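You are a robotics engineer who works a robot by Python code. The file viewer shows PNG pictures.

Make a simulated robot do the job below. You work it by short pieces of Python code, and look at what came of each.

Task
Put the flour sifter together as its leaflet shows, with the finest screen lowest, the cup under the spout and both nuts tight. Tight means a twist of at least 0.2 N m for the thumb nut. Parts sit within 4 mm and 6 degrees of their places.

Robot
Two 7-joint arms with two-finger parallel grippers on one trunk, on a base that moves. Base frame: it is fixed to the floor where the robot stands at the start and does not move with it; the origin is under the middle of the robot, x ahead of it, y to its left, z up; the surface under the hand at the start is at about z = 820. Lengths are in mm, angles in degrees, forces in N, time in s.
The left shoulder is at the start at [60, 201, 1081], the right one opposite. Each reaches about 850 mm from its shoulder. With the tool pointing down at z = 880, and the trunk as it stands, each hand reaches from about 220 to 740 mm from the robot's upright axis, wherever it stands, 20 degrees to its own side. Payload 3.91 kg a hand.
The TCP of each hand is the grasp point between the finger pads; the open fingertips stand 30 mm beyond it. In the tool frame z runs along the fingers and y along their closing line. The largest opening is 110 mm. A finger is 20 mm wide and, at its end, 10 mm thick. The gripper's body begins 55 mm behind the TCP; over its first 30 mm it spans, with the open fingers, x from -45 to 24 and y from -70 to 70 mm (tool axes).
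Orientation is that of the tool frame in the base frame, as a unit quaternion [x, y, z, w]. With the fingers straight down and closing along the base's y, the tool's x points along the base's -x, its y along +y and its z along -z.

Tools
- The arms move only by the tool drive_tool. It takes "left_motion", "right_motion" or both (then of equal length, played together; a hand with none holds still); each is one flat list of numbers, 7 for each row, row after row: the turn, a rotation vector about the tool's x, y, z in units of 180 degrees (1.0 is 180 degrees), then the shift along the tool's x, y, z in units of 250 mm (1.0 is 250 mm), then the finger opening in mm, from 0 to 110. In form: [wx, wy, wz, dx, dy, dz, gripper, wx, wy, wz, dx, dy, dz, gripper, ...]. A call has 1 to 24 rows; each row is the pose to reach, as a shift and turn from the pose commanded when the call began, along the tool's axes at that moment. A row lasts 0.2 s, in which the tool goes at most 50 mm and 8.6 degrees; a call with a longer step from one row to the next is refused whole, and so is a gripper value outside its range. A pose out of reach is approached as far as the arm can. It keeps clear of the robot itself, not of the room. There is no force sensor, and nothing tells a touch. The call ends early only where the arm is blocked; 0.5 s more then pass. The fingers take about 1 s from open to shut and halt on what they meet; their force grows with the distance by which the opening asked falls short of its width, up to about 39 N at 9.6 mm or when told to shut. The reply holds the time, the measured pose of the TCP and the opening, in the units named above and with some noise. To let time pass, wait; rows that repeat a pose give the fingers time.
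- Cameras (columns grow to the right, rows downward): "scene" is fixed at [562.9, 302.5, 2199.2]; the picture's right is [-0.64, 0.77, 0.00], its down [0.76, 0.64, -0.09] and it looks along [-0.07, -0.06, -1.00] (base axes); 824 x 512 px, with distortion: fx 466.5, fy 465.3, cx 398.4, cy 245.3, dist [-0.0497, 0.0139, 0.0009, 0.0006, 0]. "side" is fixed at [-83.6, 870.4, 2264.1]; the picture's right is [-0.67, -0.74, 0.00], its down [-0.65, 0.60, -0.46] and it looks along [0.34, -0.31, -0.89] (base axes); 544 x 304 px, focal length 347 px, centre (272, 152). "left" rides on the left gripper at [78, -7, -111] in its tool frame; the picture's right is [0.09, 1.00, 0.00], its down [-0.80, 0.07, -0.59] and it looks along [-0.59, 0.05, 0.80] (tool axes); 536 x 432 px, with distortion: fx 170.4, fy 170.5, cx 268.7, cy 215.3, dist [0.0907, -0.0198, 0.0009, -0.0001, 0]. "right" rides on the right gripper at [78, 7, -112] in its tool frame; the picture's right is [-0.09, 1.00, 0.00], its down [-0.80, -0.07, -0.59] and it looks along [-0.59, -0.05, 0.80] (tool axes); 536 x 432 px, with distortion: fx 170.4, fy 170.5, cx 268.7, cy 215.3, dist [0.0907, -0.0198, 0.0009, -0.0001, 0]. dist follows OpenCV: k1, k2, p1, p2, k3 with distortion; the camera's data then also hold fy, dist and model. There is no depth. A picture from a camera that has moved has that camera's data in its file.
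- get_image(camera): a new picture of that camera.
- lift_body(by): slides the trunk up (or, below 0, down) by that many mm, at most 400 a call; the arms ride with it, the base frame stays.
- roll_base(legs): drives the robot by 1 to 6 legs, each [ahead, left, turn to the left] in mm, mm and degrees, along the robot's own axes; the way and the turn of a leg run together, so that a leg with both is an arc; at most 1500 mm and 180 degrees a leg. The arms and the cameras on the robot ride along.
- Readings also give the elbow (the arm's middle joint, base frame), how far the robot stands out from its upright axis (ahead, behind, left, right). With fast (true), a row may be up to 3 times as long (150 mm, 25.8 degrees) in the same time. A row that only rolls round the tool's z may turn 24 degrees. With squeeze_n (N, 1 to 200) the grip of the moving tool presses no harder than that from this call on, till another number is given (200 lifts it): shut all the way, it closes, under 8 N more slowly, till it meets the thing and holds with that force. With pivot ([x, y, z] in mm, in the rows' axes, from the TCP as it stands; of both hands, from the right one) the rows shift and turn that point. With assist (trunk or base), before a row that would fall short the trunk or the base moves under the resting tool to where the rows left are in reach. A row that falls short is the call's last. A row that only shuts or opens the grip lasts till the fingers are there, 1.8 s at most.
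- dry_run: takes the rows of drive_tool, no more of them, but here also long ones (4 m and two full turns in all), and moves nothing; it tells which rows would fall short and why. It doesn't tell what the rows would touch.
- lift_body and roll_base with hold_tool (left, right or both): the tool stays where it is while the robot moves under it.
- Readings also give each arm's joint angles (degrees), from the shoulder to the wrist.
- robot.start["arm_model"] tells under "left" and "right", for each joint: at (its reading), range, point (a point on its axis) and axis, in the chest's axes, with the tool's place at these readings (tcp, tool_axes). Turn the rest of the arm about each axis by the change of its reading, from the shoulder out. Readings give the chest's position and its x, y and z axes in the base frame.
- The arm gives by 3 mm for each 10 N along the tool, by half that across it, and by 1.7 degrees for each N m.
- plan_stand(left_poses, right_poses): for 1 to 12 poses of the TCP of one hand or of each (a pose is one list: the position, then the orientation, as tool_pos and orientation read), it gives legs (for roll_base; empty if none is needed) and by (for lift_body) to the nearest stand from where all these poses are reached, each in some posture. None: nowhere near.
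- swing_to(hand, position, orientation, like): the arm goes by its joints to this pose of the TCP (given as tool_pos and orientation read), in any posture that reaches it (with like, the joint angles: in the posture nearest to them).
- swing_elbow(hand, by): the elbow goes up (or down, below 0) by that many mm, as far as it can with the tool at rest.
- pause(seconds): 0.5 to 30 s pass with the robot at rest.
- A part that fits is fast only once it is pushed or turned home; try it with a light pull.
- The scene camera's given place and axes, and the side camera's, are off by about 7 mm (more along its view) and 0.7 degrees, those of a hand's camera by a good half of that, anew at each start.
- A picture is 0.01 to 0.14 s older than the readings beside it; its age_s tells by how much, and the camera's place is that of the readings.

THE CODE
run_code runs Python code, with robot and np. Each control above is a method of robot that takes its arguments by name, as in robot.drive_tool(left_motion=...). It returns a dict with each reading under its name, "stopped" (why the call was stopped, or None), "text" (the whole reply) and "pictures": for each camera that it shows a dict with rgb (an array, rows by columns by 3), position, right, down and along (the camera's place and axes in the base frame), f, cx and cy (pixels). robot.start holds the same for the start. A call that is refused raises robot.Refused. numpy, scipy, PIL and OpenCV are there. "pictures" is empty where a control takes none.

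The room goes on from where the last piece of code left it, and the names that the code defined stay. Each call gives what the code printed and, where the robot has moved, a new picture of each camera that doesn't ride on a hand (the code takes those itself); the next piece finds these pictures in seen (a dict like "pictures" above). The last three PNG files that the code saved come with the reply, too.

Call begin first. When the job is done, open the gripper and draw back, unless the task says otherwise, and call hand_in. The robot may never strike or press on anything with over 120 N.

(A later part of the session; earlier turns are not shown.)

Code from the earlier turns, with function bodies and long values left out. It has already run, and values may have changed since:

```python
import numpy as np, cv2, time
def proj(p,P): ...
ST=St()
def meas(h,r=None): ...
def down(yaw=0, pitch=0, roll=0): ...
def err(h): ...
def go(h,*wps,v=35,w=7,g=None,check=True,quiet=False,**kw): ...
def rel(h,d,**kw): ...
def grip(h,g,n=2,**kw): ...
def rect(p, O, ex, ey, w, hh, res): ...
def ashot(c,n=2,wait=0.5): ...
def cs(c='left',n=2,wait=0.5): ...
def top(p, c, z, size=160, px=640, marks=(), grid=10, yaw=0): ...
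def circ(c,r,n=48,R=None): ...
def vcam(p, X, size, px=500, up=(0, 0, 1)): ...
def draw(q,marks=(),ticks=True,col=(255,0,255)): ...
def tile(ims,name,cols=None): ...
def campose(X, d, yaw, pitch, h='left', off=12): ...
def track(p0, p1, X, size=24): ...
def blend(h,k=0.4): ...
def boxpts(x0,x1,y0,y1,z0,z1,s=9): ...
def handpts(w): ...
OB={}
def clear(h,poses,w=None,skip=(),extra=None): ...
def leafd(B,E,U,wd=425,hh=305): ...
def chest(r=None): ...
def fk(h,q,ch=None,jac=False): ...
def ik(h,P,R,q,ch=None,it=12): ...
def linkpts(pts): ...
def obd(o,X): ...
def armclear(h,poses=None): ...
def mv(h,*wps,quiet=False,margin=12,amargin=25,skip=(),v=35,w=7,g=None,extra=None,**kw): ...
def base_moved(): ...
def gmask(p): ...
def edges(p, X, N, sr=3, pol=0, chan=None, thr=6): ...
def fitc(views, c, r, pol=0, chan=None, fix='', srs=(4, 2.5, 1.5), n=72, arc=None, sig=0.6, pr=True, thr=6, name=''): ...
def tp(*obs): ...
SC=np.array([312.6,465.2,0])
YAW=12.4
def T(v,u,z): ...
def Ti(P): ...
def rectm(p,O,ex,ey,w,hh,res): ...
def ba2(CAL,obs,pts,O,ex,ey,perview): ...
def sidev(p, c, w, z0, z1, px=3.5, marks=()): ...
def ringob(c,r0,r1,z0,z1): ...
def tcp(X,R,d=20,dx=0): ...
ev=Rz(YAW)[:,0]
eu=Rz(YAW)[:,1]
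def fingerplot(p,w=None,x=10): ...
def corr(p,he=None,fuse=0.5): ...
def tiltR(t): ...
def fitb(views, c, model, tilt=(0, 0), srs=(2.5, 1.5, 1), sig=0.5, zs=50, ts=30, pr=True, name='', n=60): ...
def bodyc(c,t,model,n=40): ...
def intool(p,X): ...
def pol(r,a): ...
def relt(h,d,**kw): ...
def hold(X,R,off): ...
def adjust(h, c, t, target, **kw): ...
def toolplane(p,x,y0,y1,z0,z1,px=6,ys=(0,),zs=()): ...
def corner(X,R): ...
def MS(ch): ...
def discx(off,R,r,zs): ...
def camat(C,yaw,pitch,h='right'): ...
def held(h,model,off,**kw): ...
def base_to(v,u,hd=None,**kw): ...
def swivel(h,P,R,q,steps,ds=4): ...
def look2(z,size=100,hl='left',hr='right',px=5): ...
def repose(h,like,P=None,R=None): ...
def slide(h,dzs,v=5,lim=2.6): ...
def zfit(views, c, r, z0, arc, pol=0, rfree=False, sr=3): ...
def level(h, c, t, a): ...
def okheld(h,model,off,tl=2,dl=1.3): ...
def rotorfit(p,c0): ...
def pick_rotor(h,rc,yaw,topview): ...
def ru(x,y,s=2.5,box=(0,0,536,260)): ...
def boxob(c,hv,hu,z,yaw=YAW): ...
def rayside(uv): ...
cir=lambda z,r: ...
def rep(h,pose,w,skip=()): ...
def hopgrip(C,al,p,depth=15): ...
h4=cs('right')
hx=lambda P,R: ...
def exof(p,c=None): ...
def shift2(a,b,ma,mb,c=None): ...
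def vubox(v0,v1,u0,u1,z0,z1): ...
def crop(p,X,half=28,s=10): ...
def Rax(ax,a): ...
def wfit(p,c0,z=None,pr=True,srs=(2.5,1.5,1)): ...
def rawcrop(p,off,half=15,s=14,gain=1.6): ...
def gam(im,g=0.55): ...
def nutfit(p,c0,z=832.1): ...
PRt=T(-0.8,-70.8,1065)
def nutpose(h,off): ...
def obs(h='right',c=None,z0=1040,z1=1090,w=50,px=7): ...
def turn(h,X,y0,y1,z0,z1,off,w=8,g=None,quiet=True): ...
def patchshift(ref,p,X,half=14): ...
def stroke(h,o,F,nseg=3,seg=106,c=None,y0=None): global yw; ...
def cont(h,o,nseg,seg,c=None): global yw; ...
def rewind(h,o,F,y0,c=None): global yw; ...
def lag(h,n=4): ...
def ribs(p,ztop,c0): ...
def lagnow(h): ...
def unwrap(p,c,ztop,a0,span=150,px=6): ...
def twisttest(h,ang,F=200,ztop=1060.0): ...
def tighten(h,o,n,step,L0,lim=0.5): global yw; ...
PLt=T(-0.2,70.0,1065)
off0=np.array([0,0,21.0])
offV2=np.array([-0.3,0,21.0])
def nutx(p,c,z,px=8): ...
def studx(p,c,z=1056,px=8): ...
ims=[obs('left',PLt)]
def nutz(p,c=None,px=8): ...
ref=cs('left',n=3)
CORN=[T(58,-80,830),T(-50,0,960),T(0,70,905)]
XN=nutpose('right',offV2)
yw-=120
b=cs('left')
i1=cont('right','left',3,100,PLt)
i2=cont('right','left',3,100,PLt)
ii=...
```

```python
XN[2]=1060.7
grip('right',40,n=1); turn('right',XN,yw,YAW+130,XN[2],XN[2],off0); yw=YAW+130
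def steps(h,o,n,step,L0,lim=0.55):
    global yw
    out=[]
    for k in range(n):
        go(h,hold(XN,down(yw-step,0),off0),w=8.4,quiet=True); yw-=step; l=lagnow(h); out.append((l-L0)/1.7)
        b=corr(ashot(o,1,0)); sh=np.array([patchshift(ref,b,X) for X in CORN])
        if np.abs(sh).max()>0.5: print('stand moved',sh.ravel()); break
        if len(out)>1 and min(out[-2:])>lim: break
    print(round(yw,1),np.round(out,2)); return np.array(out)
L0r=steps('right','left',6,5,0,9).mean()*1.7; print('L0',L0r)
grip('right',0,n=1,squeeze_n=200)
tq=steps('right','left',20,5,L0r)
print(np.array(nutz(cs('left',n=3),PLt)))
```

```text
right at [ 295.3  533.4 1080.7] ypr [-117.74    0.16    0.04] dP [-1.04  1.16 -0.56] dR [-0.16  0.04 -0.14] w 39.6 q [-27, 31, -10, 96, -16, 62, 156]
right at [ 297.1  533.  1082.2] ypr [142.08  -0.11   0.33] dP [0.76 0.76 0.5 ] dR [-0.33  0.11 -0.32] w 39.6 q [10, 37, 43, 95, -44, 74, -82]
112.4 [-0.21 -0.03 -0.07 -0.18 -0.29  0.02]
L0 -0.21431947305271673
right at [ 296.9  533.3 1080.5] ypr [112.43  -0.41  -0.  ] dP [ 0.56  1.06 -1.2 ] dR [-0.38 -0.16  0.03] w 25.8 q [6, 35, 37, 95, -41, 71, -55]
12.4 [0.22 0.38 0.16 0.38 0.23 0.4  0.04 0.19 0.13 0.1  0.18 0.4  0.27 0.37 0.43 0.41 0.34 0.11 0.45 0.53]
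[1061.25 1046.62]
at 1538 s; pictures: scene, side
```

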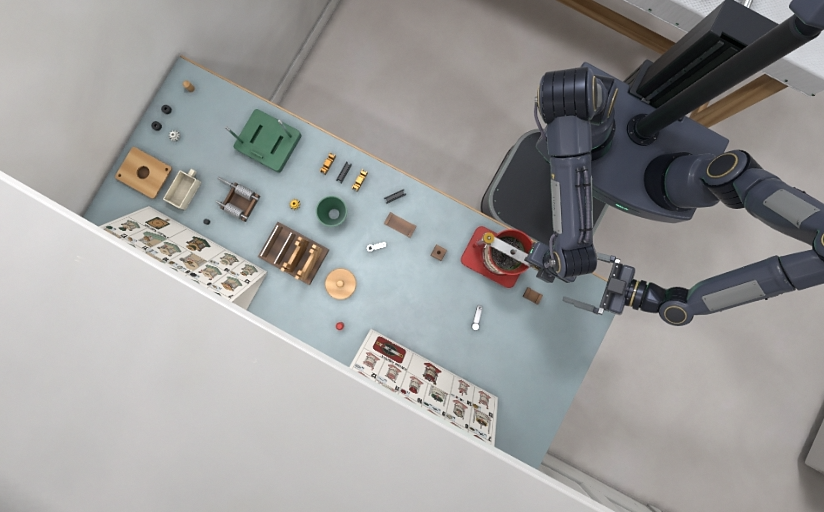

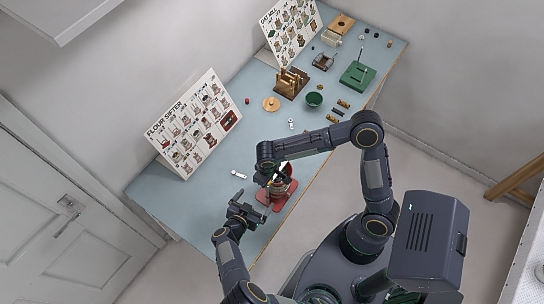

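```python
tq=steps('right','left',8,5,L0r,lim=0.52)
grip('right',40,n=1); turn('right',XN,yw,YAW+45,XN[2],XN[2],off0); yw=YAW+45
go('right',hold(XN,down(yw-3,0),off0),quiet=True); yw-=3
A,B=twisttest('right',7.2)
cA=nutfit(A,XN,z=1060); cB=nutfit(B,XN,z=1060)
b=cs('left',n=3); print(np.array(nutz(b,PLt)),np.array([patchshift(ref,b,X) for X in CORN]).ravel())
tile([unwrap(A,cA,1060,yw+180),unwrap(B,cB,1060,yw+180)],'a',1); tile([gam(top(A,cA,1060,36,450,yaw=yw),0.7),gam(top(B,cB,1060,36,450,yaw=yw),0.7),sidev(b,PLt,50,1030,1080,9)],'b')
```

```text
-27.6 [0.36 0.33 0.37 0.01 0.11 0.4  0.39 0.31]
right at [ 297.5  532.  1082.6] ypr [-27.77  -0.08  -0.14] dP [ 1.16 -0.24  0.9 ] dR [-0.08  0.14 -0.17] w 40.7 q [-13, 31, 9, 95, -26, 65, 74]
right at [ 296.2  531.9 1083.1] ypr [57.23 -0.21 -0.15] dP [-0.14 -0.34  1.4 ] dR [-0.26 -0.01 -0.17] w 40.7 q [-1, 32, 26, 95, -35, 68, -4]
right at [ 295.9  532.4 1082.3] ypr [54.16 -0.15 -0.05] dP [-0.44  0.16  0.6 ] dR [-0.15  0.05 -0.24] w 26.0 q [-2, 33, 26, 95, -34, 68, -1]
right at [ 297.5  530.5 1082.2] ypr [47.03  0.15  0.06] dP [ 1.16 -1.74  0.5 ] dR [ 0.15 -0.06 -0.17] w 39.7 q [-3, 32, 24, 95, -34, 68, 5]
lags [ 0.49 -0.17]
[1060.38 1046.5 ] [0.  0.  0.  0.2 0.  0. ]
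at 1553 s; pictures: scene, side, a.png, b.png
```

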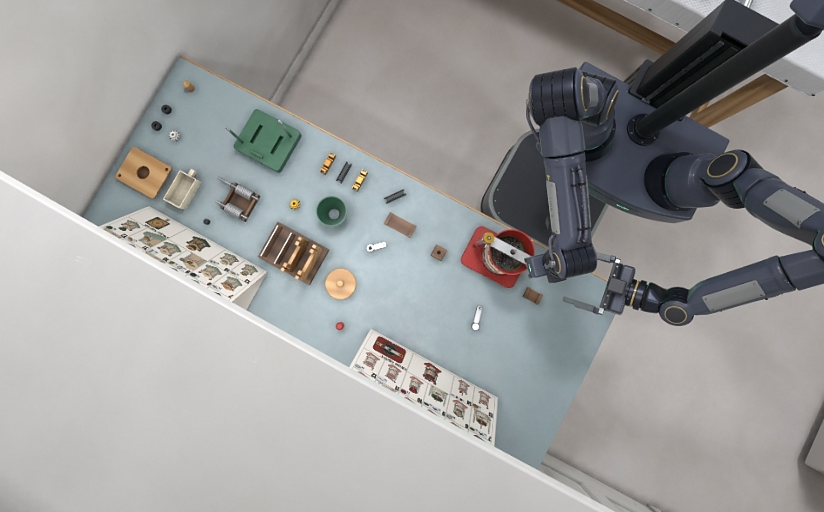

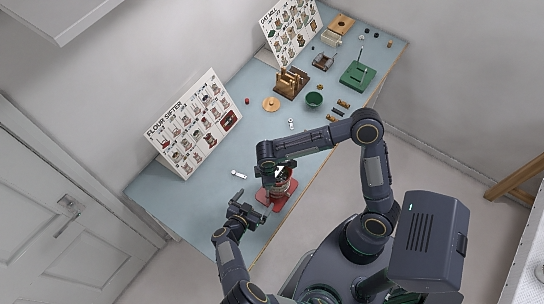

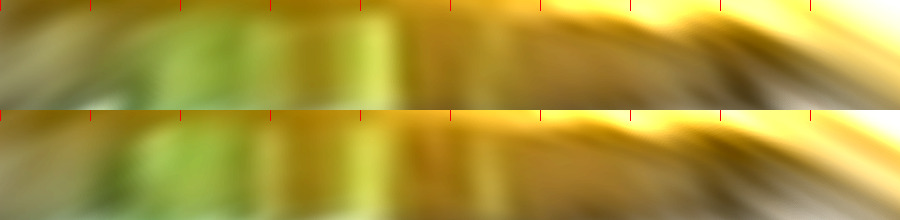

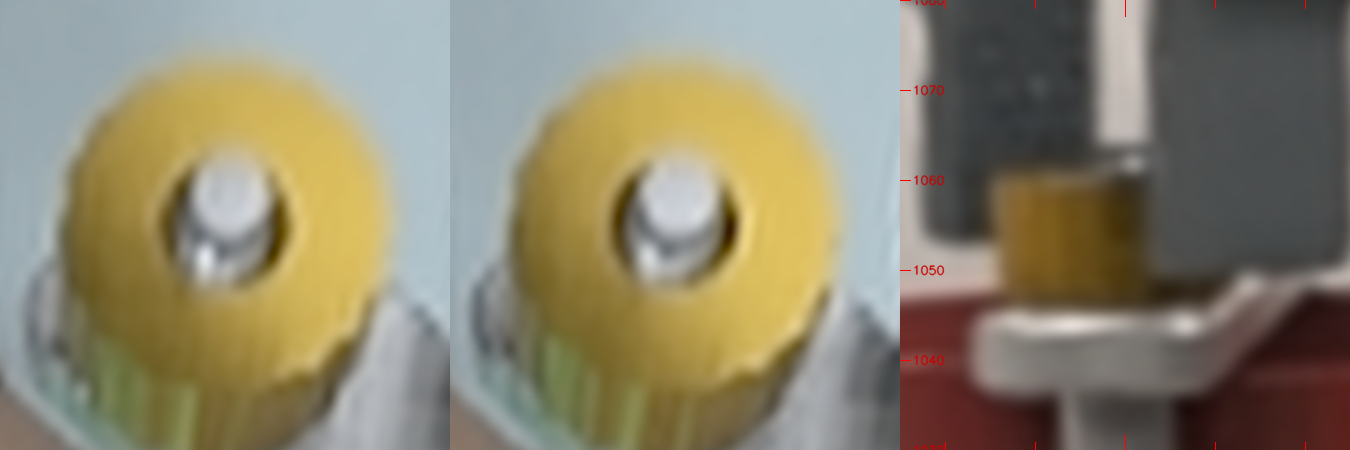

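```python
rel('right',[0,0,50],v=15)
OB['nutL']=(PLt[0],PLt[1],14,1061)
mv('right',(T(-30,20,1190),down(YAW,15)))
mv('left',(T(-50,300,1130),down(YAW-70,45)),(T(-40,380,1200),down(YAW-10,20)),g=44)
base_to(-440,-110)
CK=np.array([513,172,830.]); print(Ti(CK))
mv('right',campose(CK,185,YAW,0,'right',off=3))
k1=cs('right',n=4)
mv('right',(CK+[-25,-10,62],down(YAW+60,35)))
k2=cs('right',n=4)
tile([k1['rgb'],k2['rgb']],'a'); tile([top(k1,CK,832,90,540,yaw=0),sidev(k2,CK,90,790,880,6)],'b')
```

```text
right at [ 296.7  532.4 1133.2] ypr [54.26 -0.31 -0.36] dP [0.36 0.16 1.5 ] dR [-0.46 -0.11 -0.14] w 39.7 q [-4, 29, 26, 90, -32, 76, -4]
right at [ 278.6  478.9 1190.9] ypr [12.16 15.25 -0.01] dP [-0.41  0.61  0.9 ] dR [ 0.05 -0.25 -0.24] w 39.7 q [-5, 10, 21, 102, -30, 66, 33]
left at [ 193.8  827.1 1199. ] ypr [ 2.24 20.03 -0.16] dP [ 1.87 -0.65 -1.  ] dR [-0.15 -0.04 -0.22] w 44.1 q [-14, -1, 0, 107, -24, 59, 11]
legs [[28.5, -288.6, 0.0]] None
base v,u [-438.15 -110.49] hd 10.7
left P [ 277.6  542.6 1200.3] ypr [ 1.9  19.92 -0.22] w 44.1 q [-13.6, -0.7, 0.5, 107.4, -23.6, 59.3, 11.3]
right P [ 361.5  195.3 1190.5] ypr [11.82 15.24 -0.08] w 39.7 q [-4.8, 9.6, 20.7, 102.0, -30.3, 65.9, 33.3]
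elbows [-374.52  203.57 1451.1 ] [-330.4  -426.09 1446.9 ]
[ 132.76 -329.39  830.  ]
right at [581.7 179.1 902.1] ypr [12.29  0.14  0.22] dP [ 0.47 -0.73 -0.65] dR [ 0.24 -0.09 -0.11] w 39.7 q [6, 68, 11, 51, -34, 64, 12]
right at [487.4 161.3 891.6] ypr [72.45 34.88 -0.03] dP [-0.6 -0.7 -0.4] dR [-0.12  0.02  0.04] w 39.7 q [44, 60, 43, 92, -41, 31, -53]
at 1573 s; pictures: scene, side, a.png, b.png
```

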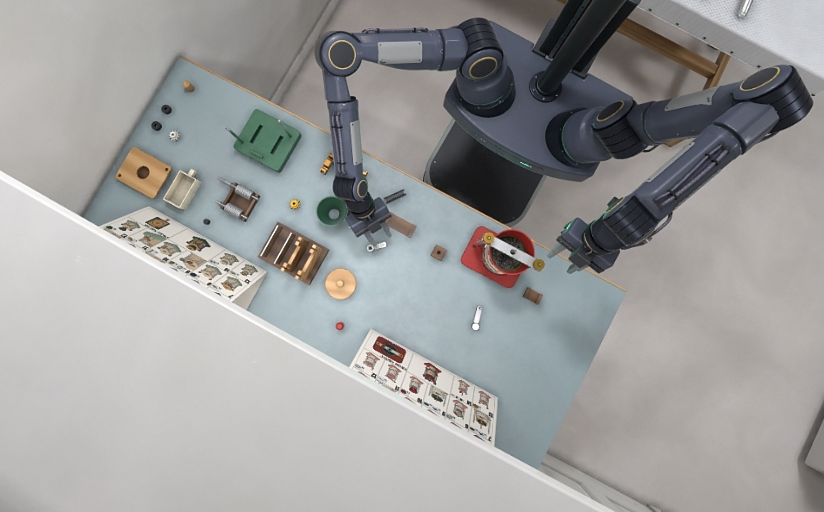

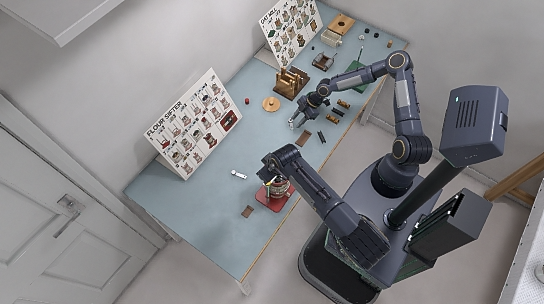

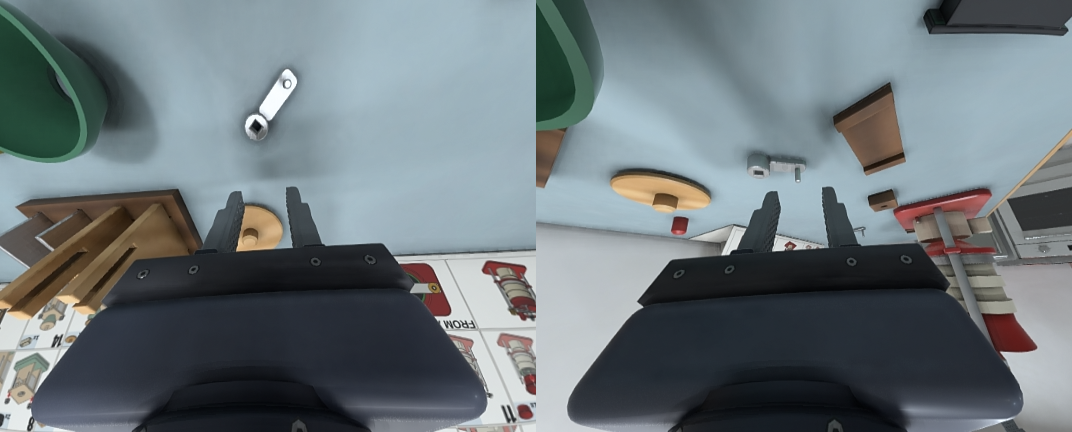

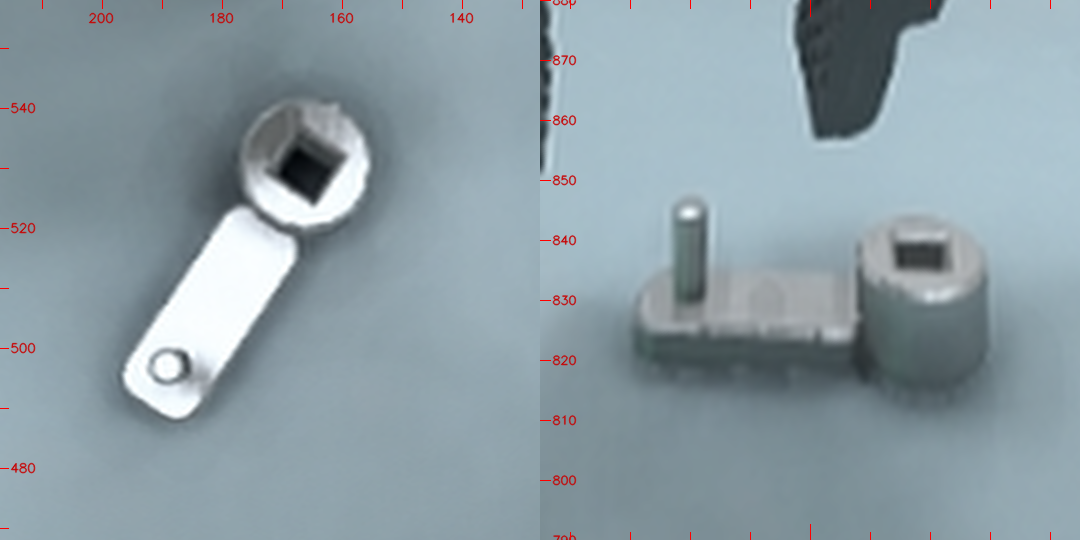

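```python
c,r=fitc([k1,k2],[531,166,834],10.8,pol=0,arc=(70,180),srs=(2,1.2,1),n=48,sig=0.4,thr=3); print(Ti(c))
KH=np.array([c[0],c[1],834.0]); Rk=down(-34,-20); offK=np.array([-1.0,0,22.5])   # hub's top centre in the tool
print('lowest corner z',(hold(KH,Rk,offK)[0]+Rk@[-10,0,30])[2])
rep('right',hold(KH,Rk,offK),36,('table',)); rep('right',hold(T(0,0,1060),down(YAW+90,-20),offK),36,('rod','bar'))
mv('right',(CK+[0,0,130],down(30,10)),hold(KH+[0,0,70],Rk,offK),hold(KH+[0,0,22],Rk,offK),g=36,margin=8)
k3=cs('right',n=4); c3,r=fitc([k3],KH,10.8,pol=0,fix='z',srs=(2,1.2,1),n=48,sig=0.4,thr=3)
tile([top(k3,c3,834,100,700,yaw=-34,marks=[c3])],'a')
```

```text
c [531.   166.23 835.39] D 20.8 n [25, 28] med 0.10 off 0.6
[ 149.11 -338.89  835.39]
lowest corner z 823.8741240541747
[(18.7, 'gfun'), (31.9, 'wood'), (58.4, 'lidknob')] [(58, 'wood'), (131, 'gfun'), (161, 'lidknob')] [ 16.  75.  22.  46. -29.  76.  50.]
[(11.9, 'funnel'), (44.1, 'nutL'), (46.4, 'nutR')] [(154, 'postL'), (156, 'rod'), (158, 'nutL')] [-61.  66. -28.  58.  -4.  88. -48.]
right at [536.7 163.8 876.3] ypr [-34.04 -20.23  -0.05] dP [ 0.09  1.35 -1.19] dR [ 0.09  0.22 -0.03] w 35.8 q [11, 71, 7, 48, -14, 75, 45]
 c [532.29 167.07 834.  ] D 21.3 n [46] med 0.14 off 0.0
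at 1578 s; pictures: scene, side, a.png
```

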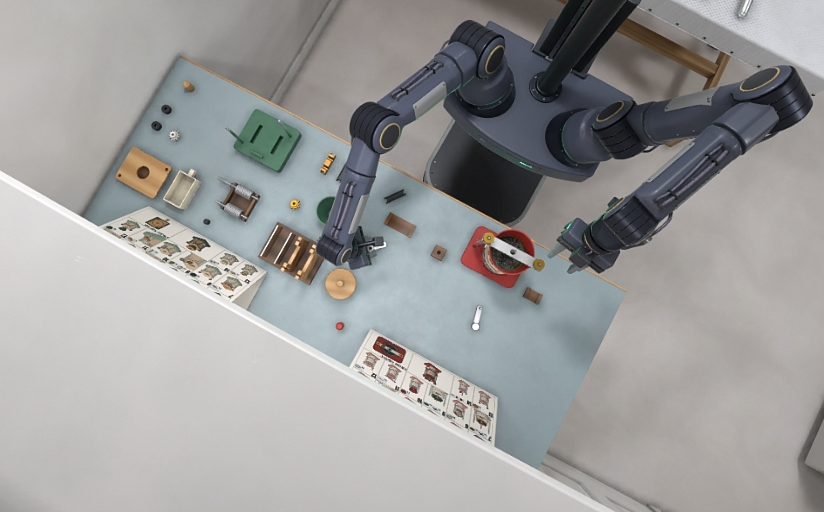

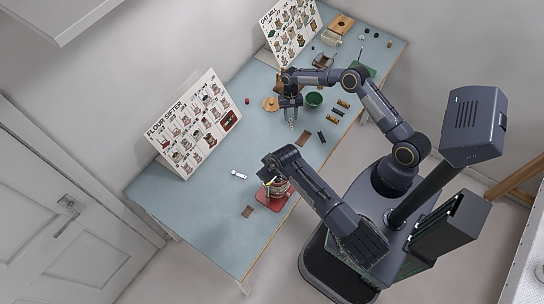

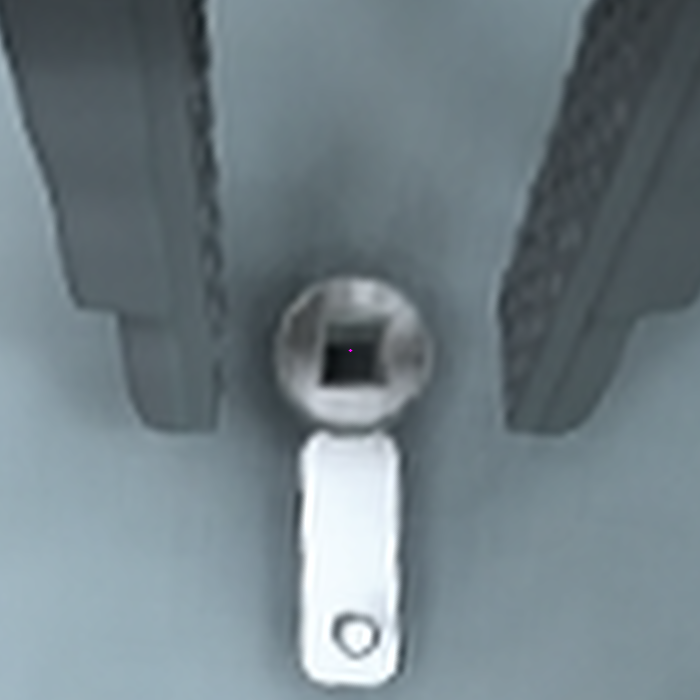

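```python
ck=c3+pol(0.55,-34-90); P,R=k3['tool']; d=ck-(P+R@offK); print(d)
dz=833.3-nutpose('right',offK)[2]
rel('right',[d[0],d[1],dz],v=4)
k4=cs('right',n=2)
grip('right',0,n=1,squeeze_n=200)
rel('right',[0,0,30],v=6)
k5=cs('right',n=4); P,R=k5['tool']; c5,r=fitc([k5],P+R@offK+[0,0,.7],10.7,pol=0,fix='z',srs=(2,1.2,1),n=48,sig=0.4,thr=3); offK1=intool(k5,c5); print(offK1)
tile([top(k4,ck,834,100,600,yaw=-34,marks=[ck]),top(k5,c5,c5[2],100,600,yaw=-34,marks=[c5])],'a')
```

```text
[  0.79  -0.95 -20.96]
right at [537.5 161.5 854.6] ypr [-34.04 -20.23  -0.05] dP [ 0.07 -0.54 -0.17] dR [ 0.06  0.13 -0.02] w 35.8 q [12, 74, 9, 46, -17, 74, 45]
right at [536.6 161.8 856.1] ypr [-34.04 -20.23  -0.05] dP [-0.83 -0.24  1.33] dR [ 0.06  0.13 -0.02] w 20.7 q [12, 74, 9, 46, -16, 74, 45]
right at [537.2 162.2 883.9] ypr [-34.04 -20.23  -0.05] dP [-0.23  0.16 -0.87] dR [ 0.06  0.13 -0.02] w 20.6 q [11, 70, 9, 48, -16, 76, 46]
 c [531.12 165.91 864.38] D 20.3 n [27] med 0.07 off 0.0
[-0.1  -0.18 22.09]
at 1583 s; pictures: scene, side, a.png
```

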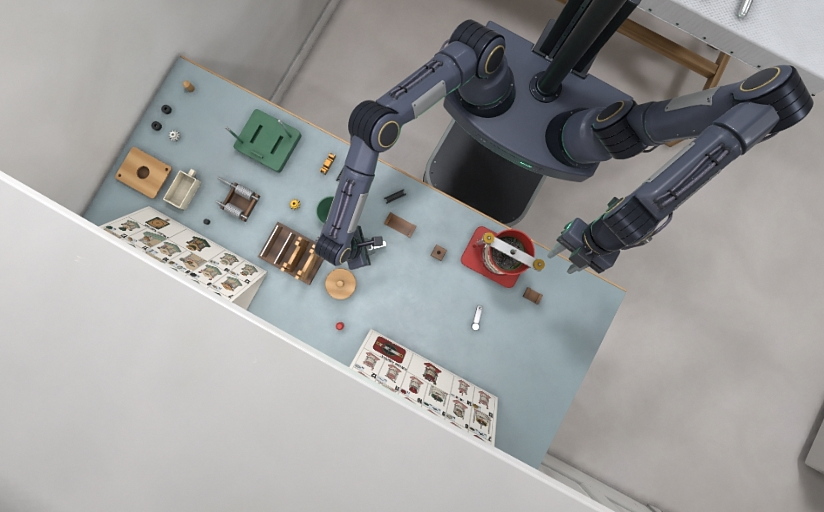

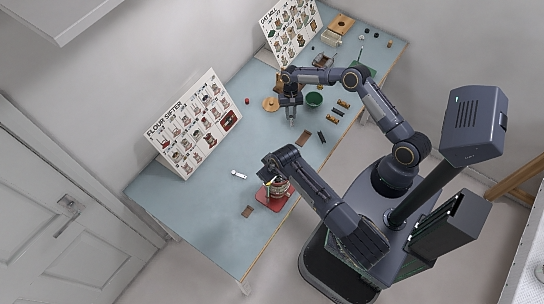

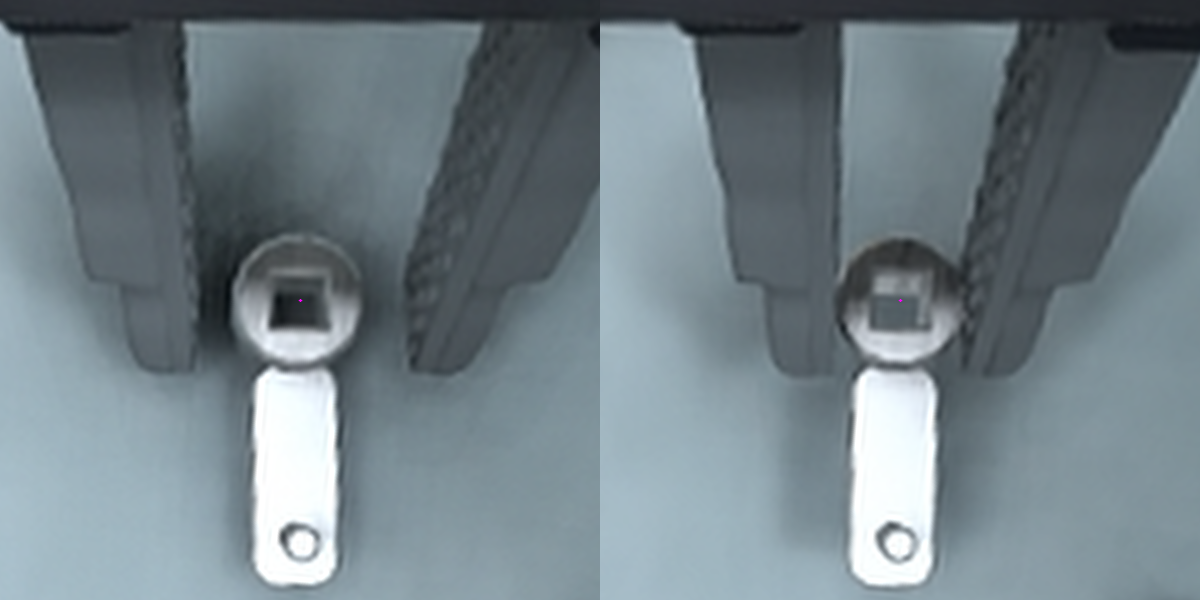

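```python
Rk2=down(YAW+90,-20)
mv('right',hold([KH[0],KH[1],1000],Rk,offK1),hold(T(60,-280,1150),down(30,-10),offK1),hold(T(0,-250,1160),Rk2,offK1),margin=8)
base_to(-430,170)
mv('right',hold(T(0,45,1105),Rk2,offK1))
mv('left',(T(-60,350,1130),down(YAW-70,45)),g=110)
mv('left',camat(T(-100,290,1072),YAW-71,62,'left'))
a=cs('right',n=4); b=cs('left',n=3,wait=0); print(Ti(a['position']))
tile([top(a,SC,1061,120,600,yaw=YAW),sidev(b,SC,100,1030,1130,6)],'a')
```

```text
right at [ 364.   228.1 1180.3] ypr [102.11 -20.23  -0.07] dP [-0.51 -0.18 -0.49] dR [-0.21 -0.11 -0.27] w 20.6 q [-9, 31, 33, 87, -46, 97, -43]
legs [[0.0, 0.0, 1.7], [8.1, 280.5, 0.0]] None
base v,u [-429.96  160.98] hd 12.5
left P [ 218.2  823.8 1199. ] ypr [ 3.64 20.05 -0.18] w 44.1 q [-13.7, -0.8, 0.5, 107.5, -23.6, 59.3, 11.3]
right P [ 314.4  511.8 1182.1] ypr [103.85 -20.28  -0.08] w 20.6 q [-8.6, 30.7, 32.7, 86.6, -45.6, 97.0, -43.3]
elbows [-377.17  478.86 1451.7 ] [-198.61 -114.93 1414.6 ]
right at [ 299.2  516.8 1124.8] ypr [102.55 -20.15   0.09] dP [-1.96  0.41 -0.99] dR [-0.16  0.05  0.12] w 20.6 q [-8, 33, 31, 95, -46, 89, -36]
left at [ 178.4  793.2 1131.5] ypr [-57.73  45.02   0.24] dP [-0.44 -0.95  1.5 ] dR [ 0.08 -0.15  0.04] w 109.9 q [-9, 0, -24, 121, 32, 54, -105]
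left at [ 230.3  617.9 1090.5] ypr [-58.4   61.89  -0.19] dP [1.52 2.2  1.74] dR [0.05 0.14 0.03] w 109.9 q [-14, 21, -6, 131, 90, 37, -146]
[ -14.91   14.71 1256.26]
at 1601 s; pictures: scene, side, a.png
```

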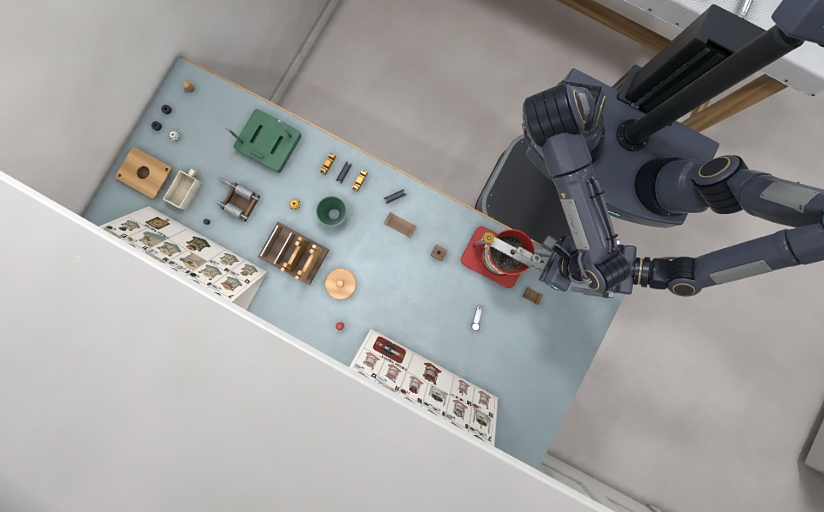

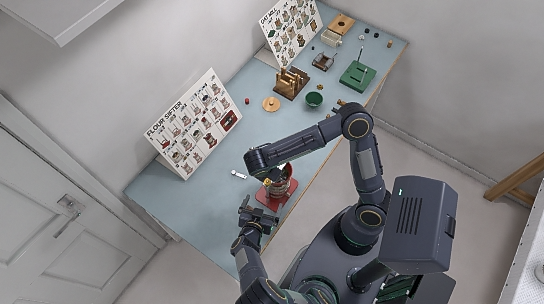

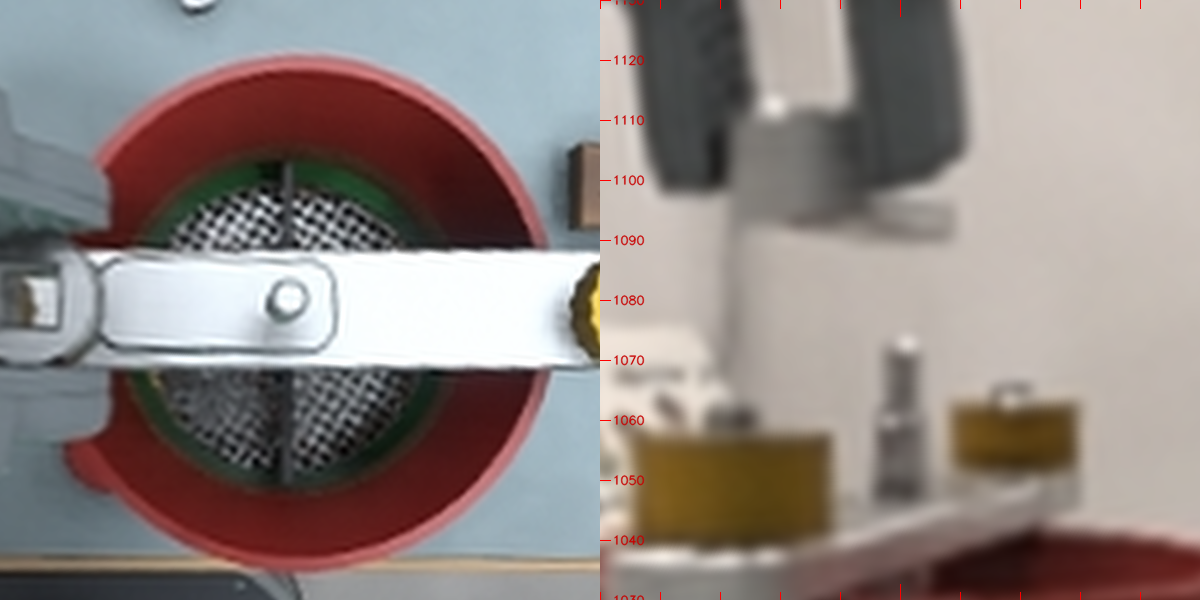

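```python
mv('right',hold(T(0,0,1100),Rk2,offK1),hold(T(0,0,1090),Rk2,offK1),margin=3,v=12)
a=cs('right',n=4); b=cs('left',n=3,wait=0); print(Ti(a['position']))
tile([top(a,SC,1075,40,600,yaw=YAW),sidev(b,SC,60,1040,1100,10)],'a')
```

```text
right at [ 309.3  471.1 1110.3] ypr [102.55 -20.15   0.09] dP [-1.53 -1.34 -0.49] dR [-0.16  0.05  0.12] w 20.6 q [-2, 29, 30, 99, -48, 84, -41]
[ -13.78  -32.19 1241.51]
at 1604 s; pictures: scene, side, a.png
```

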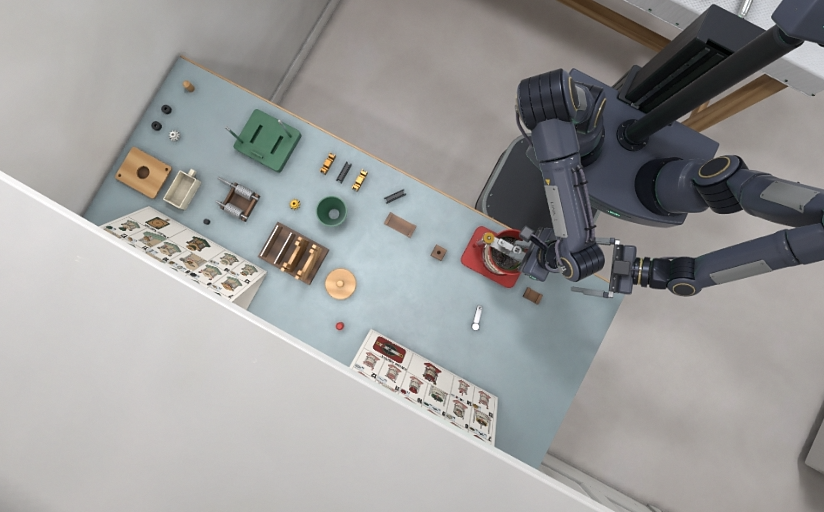

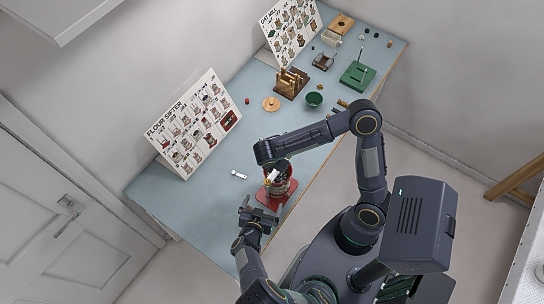

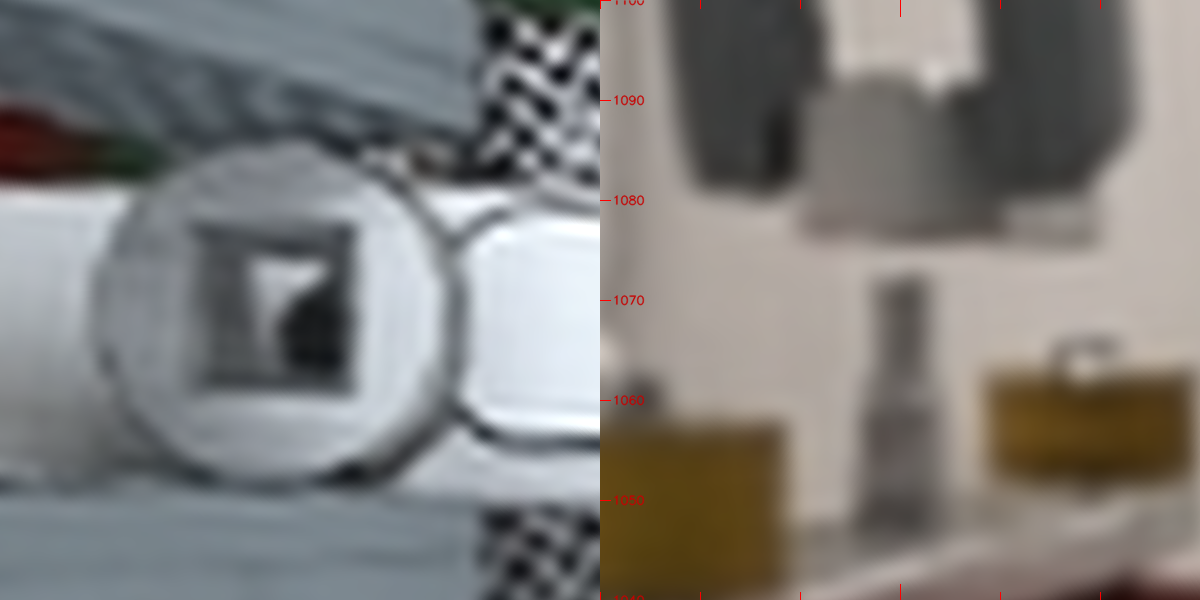

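```python
rel('right',0.2*ev+0.4*eu+[0,0,-12],v=2.5)
a=cs('right',n=4); b=cs('left',n=3,wait=0); print(Ti(a['position']))
tile([top(a,SC,1075,40,600,yaw=YAW),sidev(b,SC,60,1040,1100,10)],'a')
```

```text
right at [ 310.2  472.7 1098.6] ypr [102.55 -20.15   0.09] dP [-0.12  0.36  0.01] dR [-0.1   0.03  0.07] w 20.6 q [-2, 30, 29, 100, -48, 83, -40]
[ -13.63  -31.63 1229.47]
at 1606 s; pictures: scene, side, a.png
```

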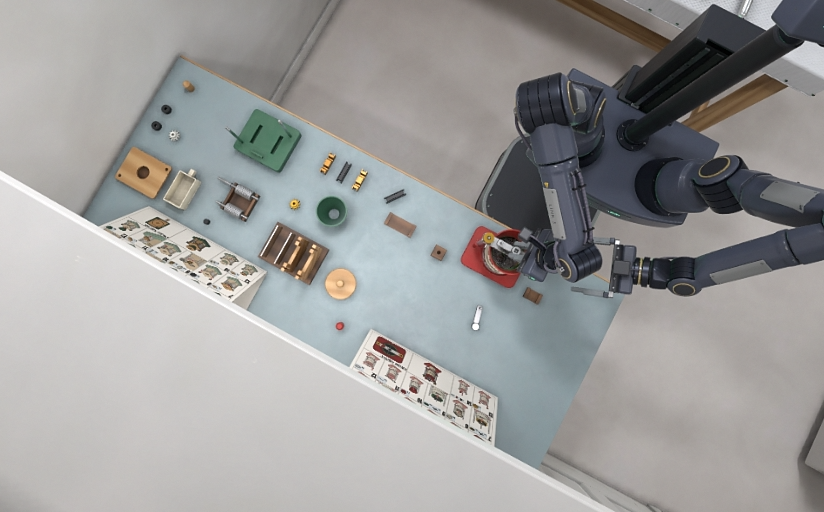

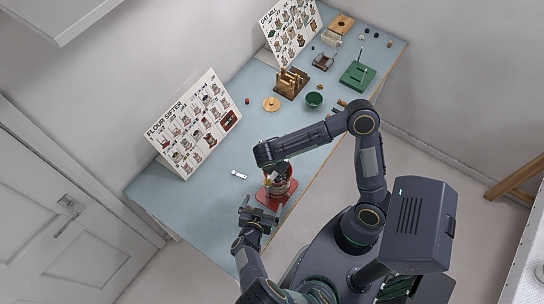

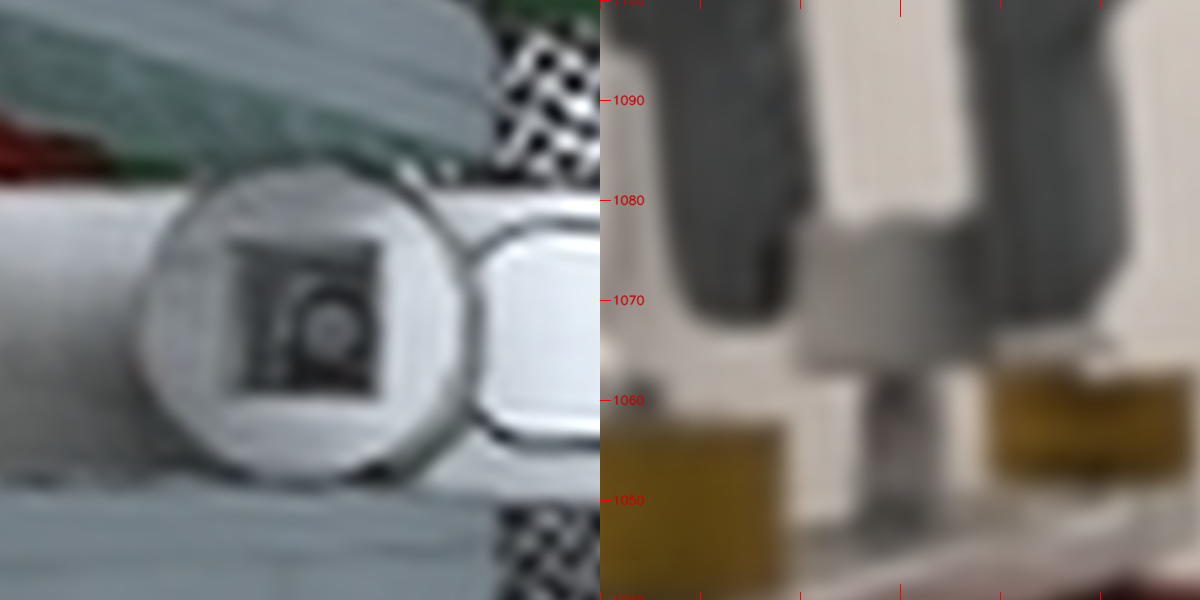

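```python
rel('right',-0.35*ev-0.4*eu+[0,0,-1],v=1.5)
ok=slide('right',[-3,-3],v=1.2,lim=2.0)
i0=obs('left',SC,1035,1085,60,8)
if ok: ok=slide('right',[-4,-4,-2.5],v=1.5,lim=2.0)
i1=obs('left',SC,1035,1085,60,8); print(nutpose('right',offK1)[2])
tile([i0,i1],'a')
```

```text
right at [ 309.7  472.9 1098.1] ypr [102.55 -20.15   0.09] dP [-0.37  1.03  0.51] dR [-0.1   0.03  0.07] w 20.6 q [-2, 30, 29, 100, -48, 83, -39]
right at [ 311.5  472.  1093.8] ypr [102.55 -20.15   0.09] dP [ 1.43  0.13 -0.79] dR [-0.1   0.03  0.07] w 20.6 q [-2, 31, 29, 101, -49, 82, -39]
right at [ 310.2  473.4 1090.4] ypr [102.55 -20.15   0.09] dP [ 0.13  1.53 -1.19] dR [-0.1   0.03  0.07] w 20.6 q [-2, 31, 29, 101, -49, 82, -39]
right at [ 310.8  472.5 1086.3] ypr [102.55 -20.15   0.09] dP [ 0.73  0.63 -1.29] dR [-0.1   0.03  0.07] w 20.6 q [-2, 31, 28, 101, -49, 81, -39]
right at [ 310.7  472.1 1082.2] ypr [102.55 -20.15   0.09] dP [ 0.63  0.23 -1.39] dR [-0.1   0.03  0.07] w 20.6 q [-2, 32, 28, 102, -49, 81, -38]
right at [ 310.4  471.9 1082.1] ypr [102.55 -20.15   0.09] dP [0.33 0.03 1.01] dR [-0.1   0.03  0.07] w 20.6 q [-2, 32, 28, 102, -50, 81, -38]
1060.3121911346154
at 1611 s; pictures: scene, side, a.png
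```

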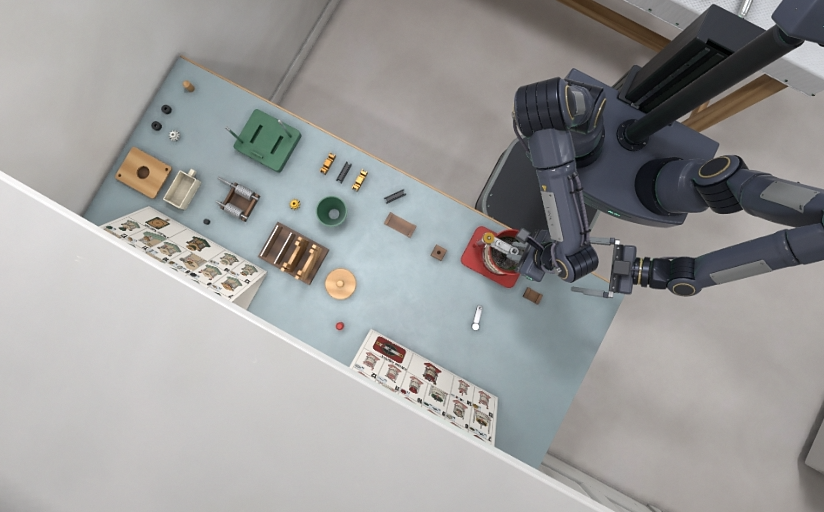

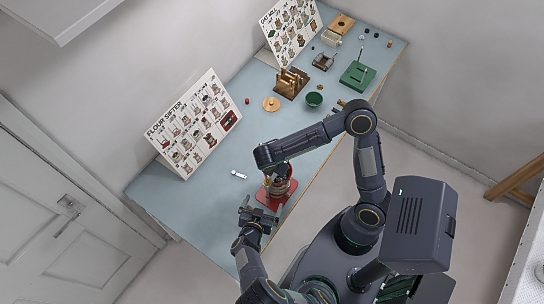

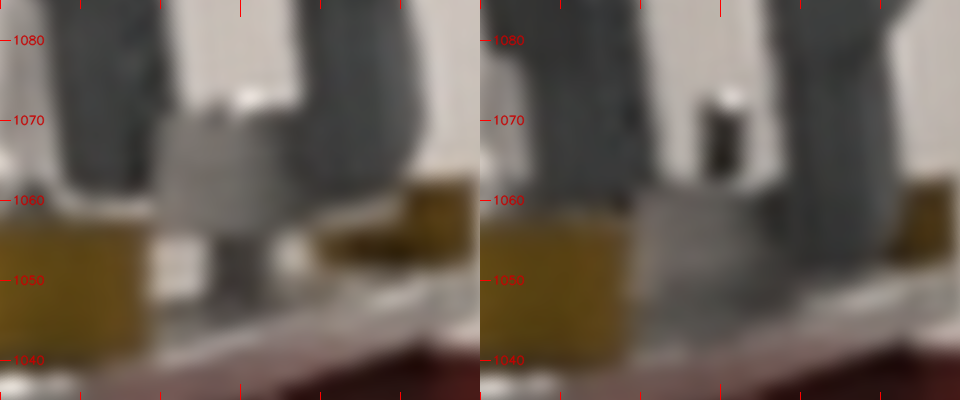

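```python
grip('right',36)
rel('right',[0,0,45],v=10)
mv('right',hold(T(0,-20,1130),Rk2,offK1))
a=cs('right',n=4); b=cs('left',n=3,wait=0)
tile([top(a,T(0,-20,0),1055,120,600,yaw=YAW),sidev(b,SC,75,1020,1095,8)],'a')
```

```text
right at [ 311.6  473.  1082. ] ypr [102.6  -19.8    0.39] dP [1.53 1.13 0.91] dR [0.19 0.38 0.02] w 35.6 q [-2, 32, 28, 101, -49, 80, -39]
right at [ 311.1  472.4 1125.9] ypr [102.67 -19.62   0.38] dP [ 1.03  0.53 -0.19] dR [0.36 0.41 0.1 ] w 35.6 q [-3, 28, 30, 98, -46, 86, -42]
right at [ 316.3  452.9 1151.2] ypr [102.2  -19.56   0.04] dP [ 1.18 -0.01  0.41] dR [ 0.42  0.13 -0.22] w 35.6 q [-1, 25, 30, 96, -45, 89, -46]
at 1616 s; pictures: scene, side, a.png
```

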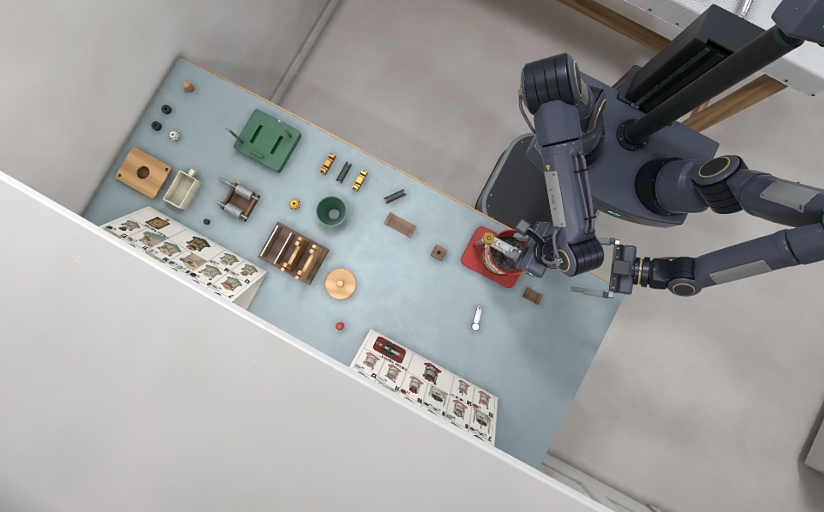

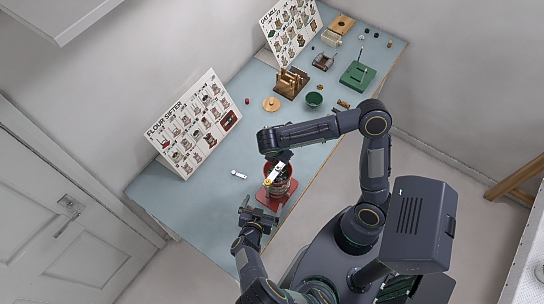

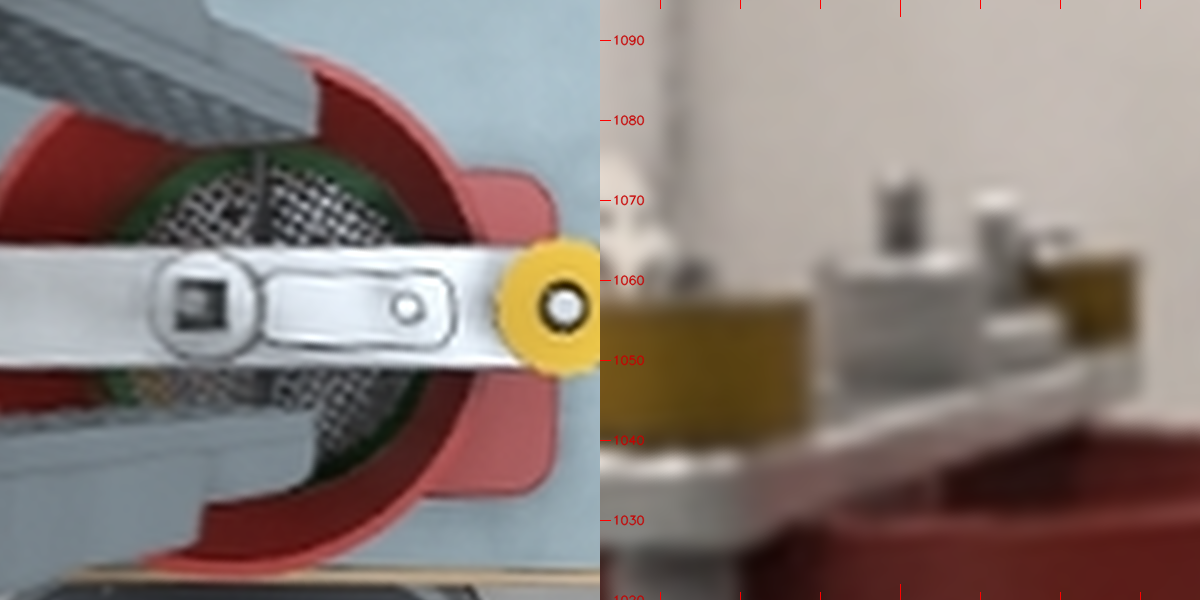

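```python
OB['crank']=vubox(-11,11,-49,11,1045,1070)
mv('right',(T(-20,-60,1190),down(YAW+40,10)),g=44)
mv('left',(T(-70,330,1130),down(YAW-60,45)),(T(-50,380,1200),down(YAW-10,20)),g=44)
base_to(-320,-110)
KN=np.array([759.4,245.2,852]); print(Ti(KN))
mv('right',(T(300,-311,1000),down(YAW,25)),campose(KN-[0,0,10],185,YAW,12,'right',off=8))
g1=cs('right',n=4)
mv('right',(KN+ev*-45+[0,0,55],down(YAW+15,42)),margin=8)
g2=cs('right',n=4)
tile([g1['rgb'],g2['rgb']],'a'); tile([top(g1,KN,852,60,480,yaw=YAW),sidev(g2,KN,60,805,865,8),sidev(h4,KN,60,805,865,8)],'b')
```

```text
right at [ 306.2  403.2 1189.8] ypr [52.29  9.96  0.23] dP [ 0.25  0.9  -0.2 ] dR [ 0.1   0.2  -0.07] w 43.8 q [13, 4, 23, 101, -17, 70, -26]
left at [ 182.6  825.2 1200.4] ypr [ 2.44 20.06  0.03] dP [ 0.43 -0.4   0.4 ] dR [ 0.03 -0.06  0.05] w 44.6 q [2, -8, 14, 113, -21, 59, 7]
legs [[109.5, -271.3, 0.0]] None
base v,u [-322.87 -108.7 ] hd 12.5
left P [ 348.8  583.6 1198.6] ypr [ 2.06 20.17  0.22] w 44.6 q [1.6, -7.5, 13.8, 112.8, -20.7, 59.4, 7.0]
right P [ 471.5  159.5 1188.5] ypr [52.31  9.85  0.02] w 43.8 q [13.3, 4.5, 23.1, 100.8, -17.4, 70.5, -26.4]
elbows [-304.25  204.2  1448.5 ] [-234.33 -432.47 1448.8 ]
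[ 389.14 -310.81  852.  ]
right at [796.6 247.1 923.7] ypr [12.33 12.14  0.19] dP [0.24 0.94 1.19] dR [ 0.21 -0.1  -0.03] w 43.8 q [2, 82, 10, 19, -31, 68, 5]
right at [715.5 235.7 906.7] ypr [27.43 41.96 -0.11] dP [ 0.05  0.16 -0.3 ] dR [-0.09 -0.   -0.04] w 43.8 q [3, 57, -6, 85, -45, -4, 18]
at 1632 s; pictures: scene, side, a.png, b.png
```

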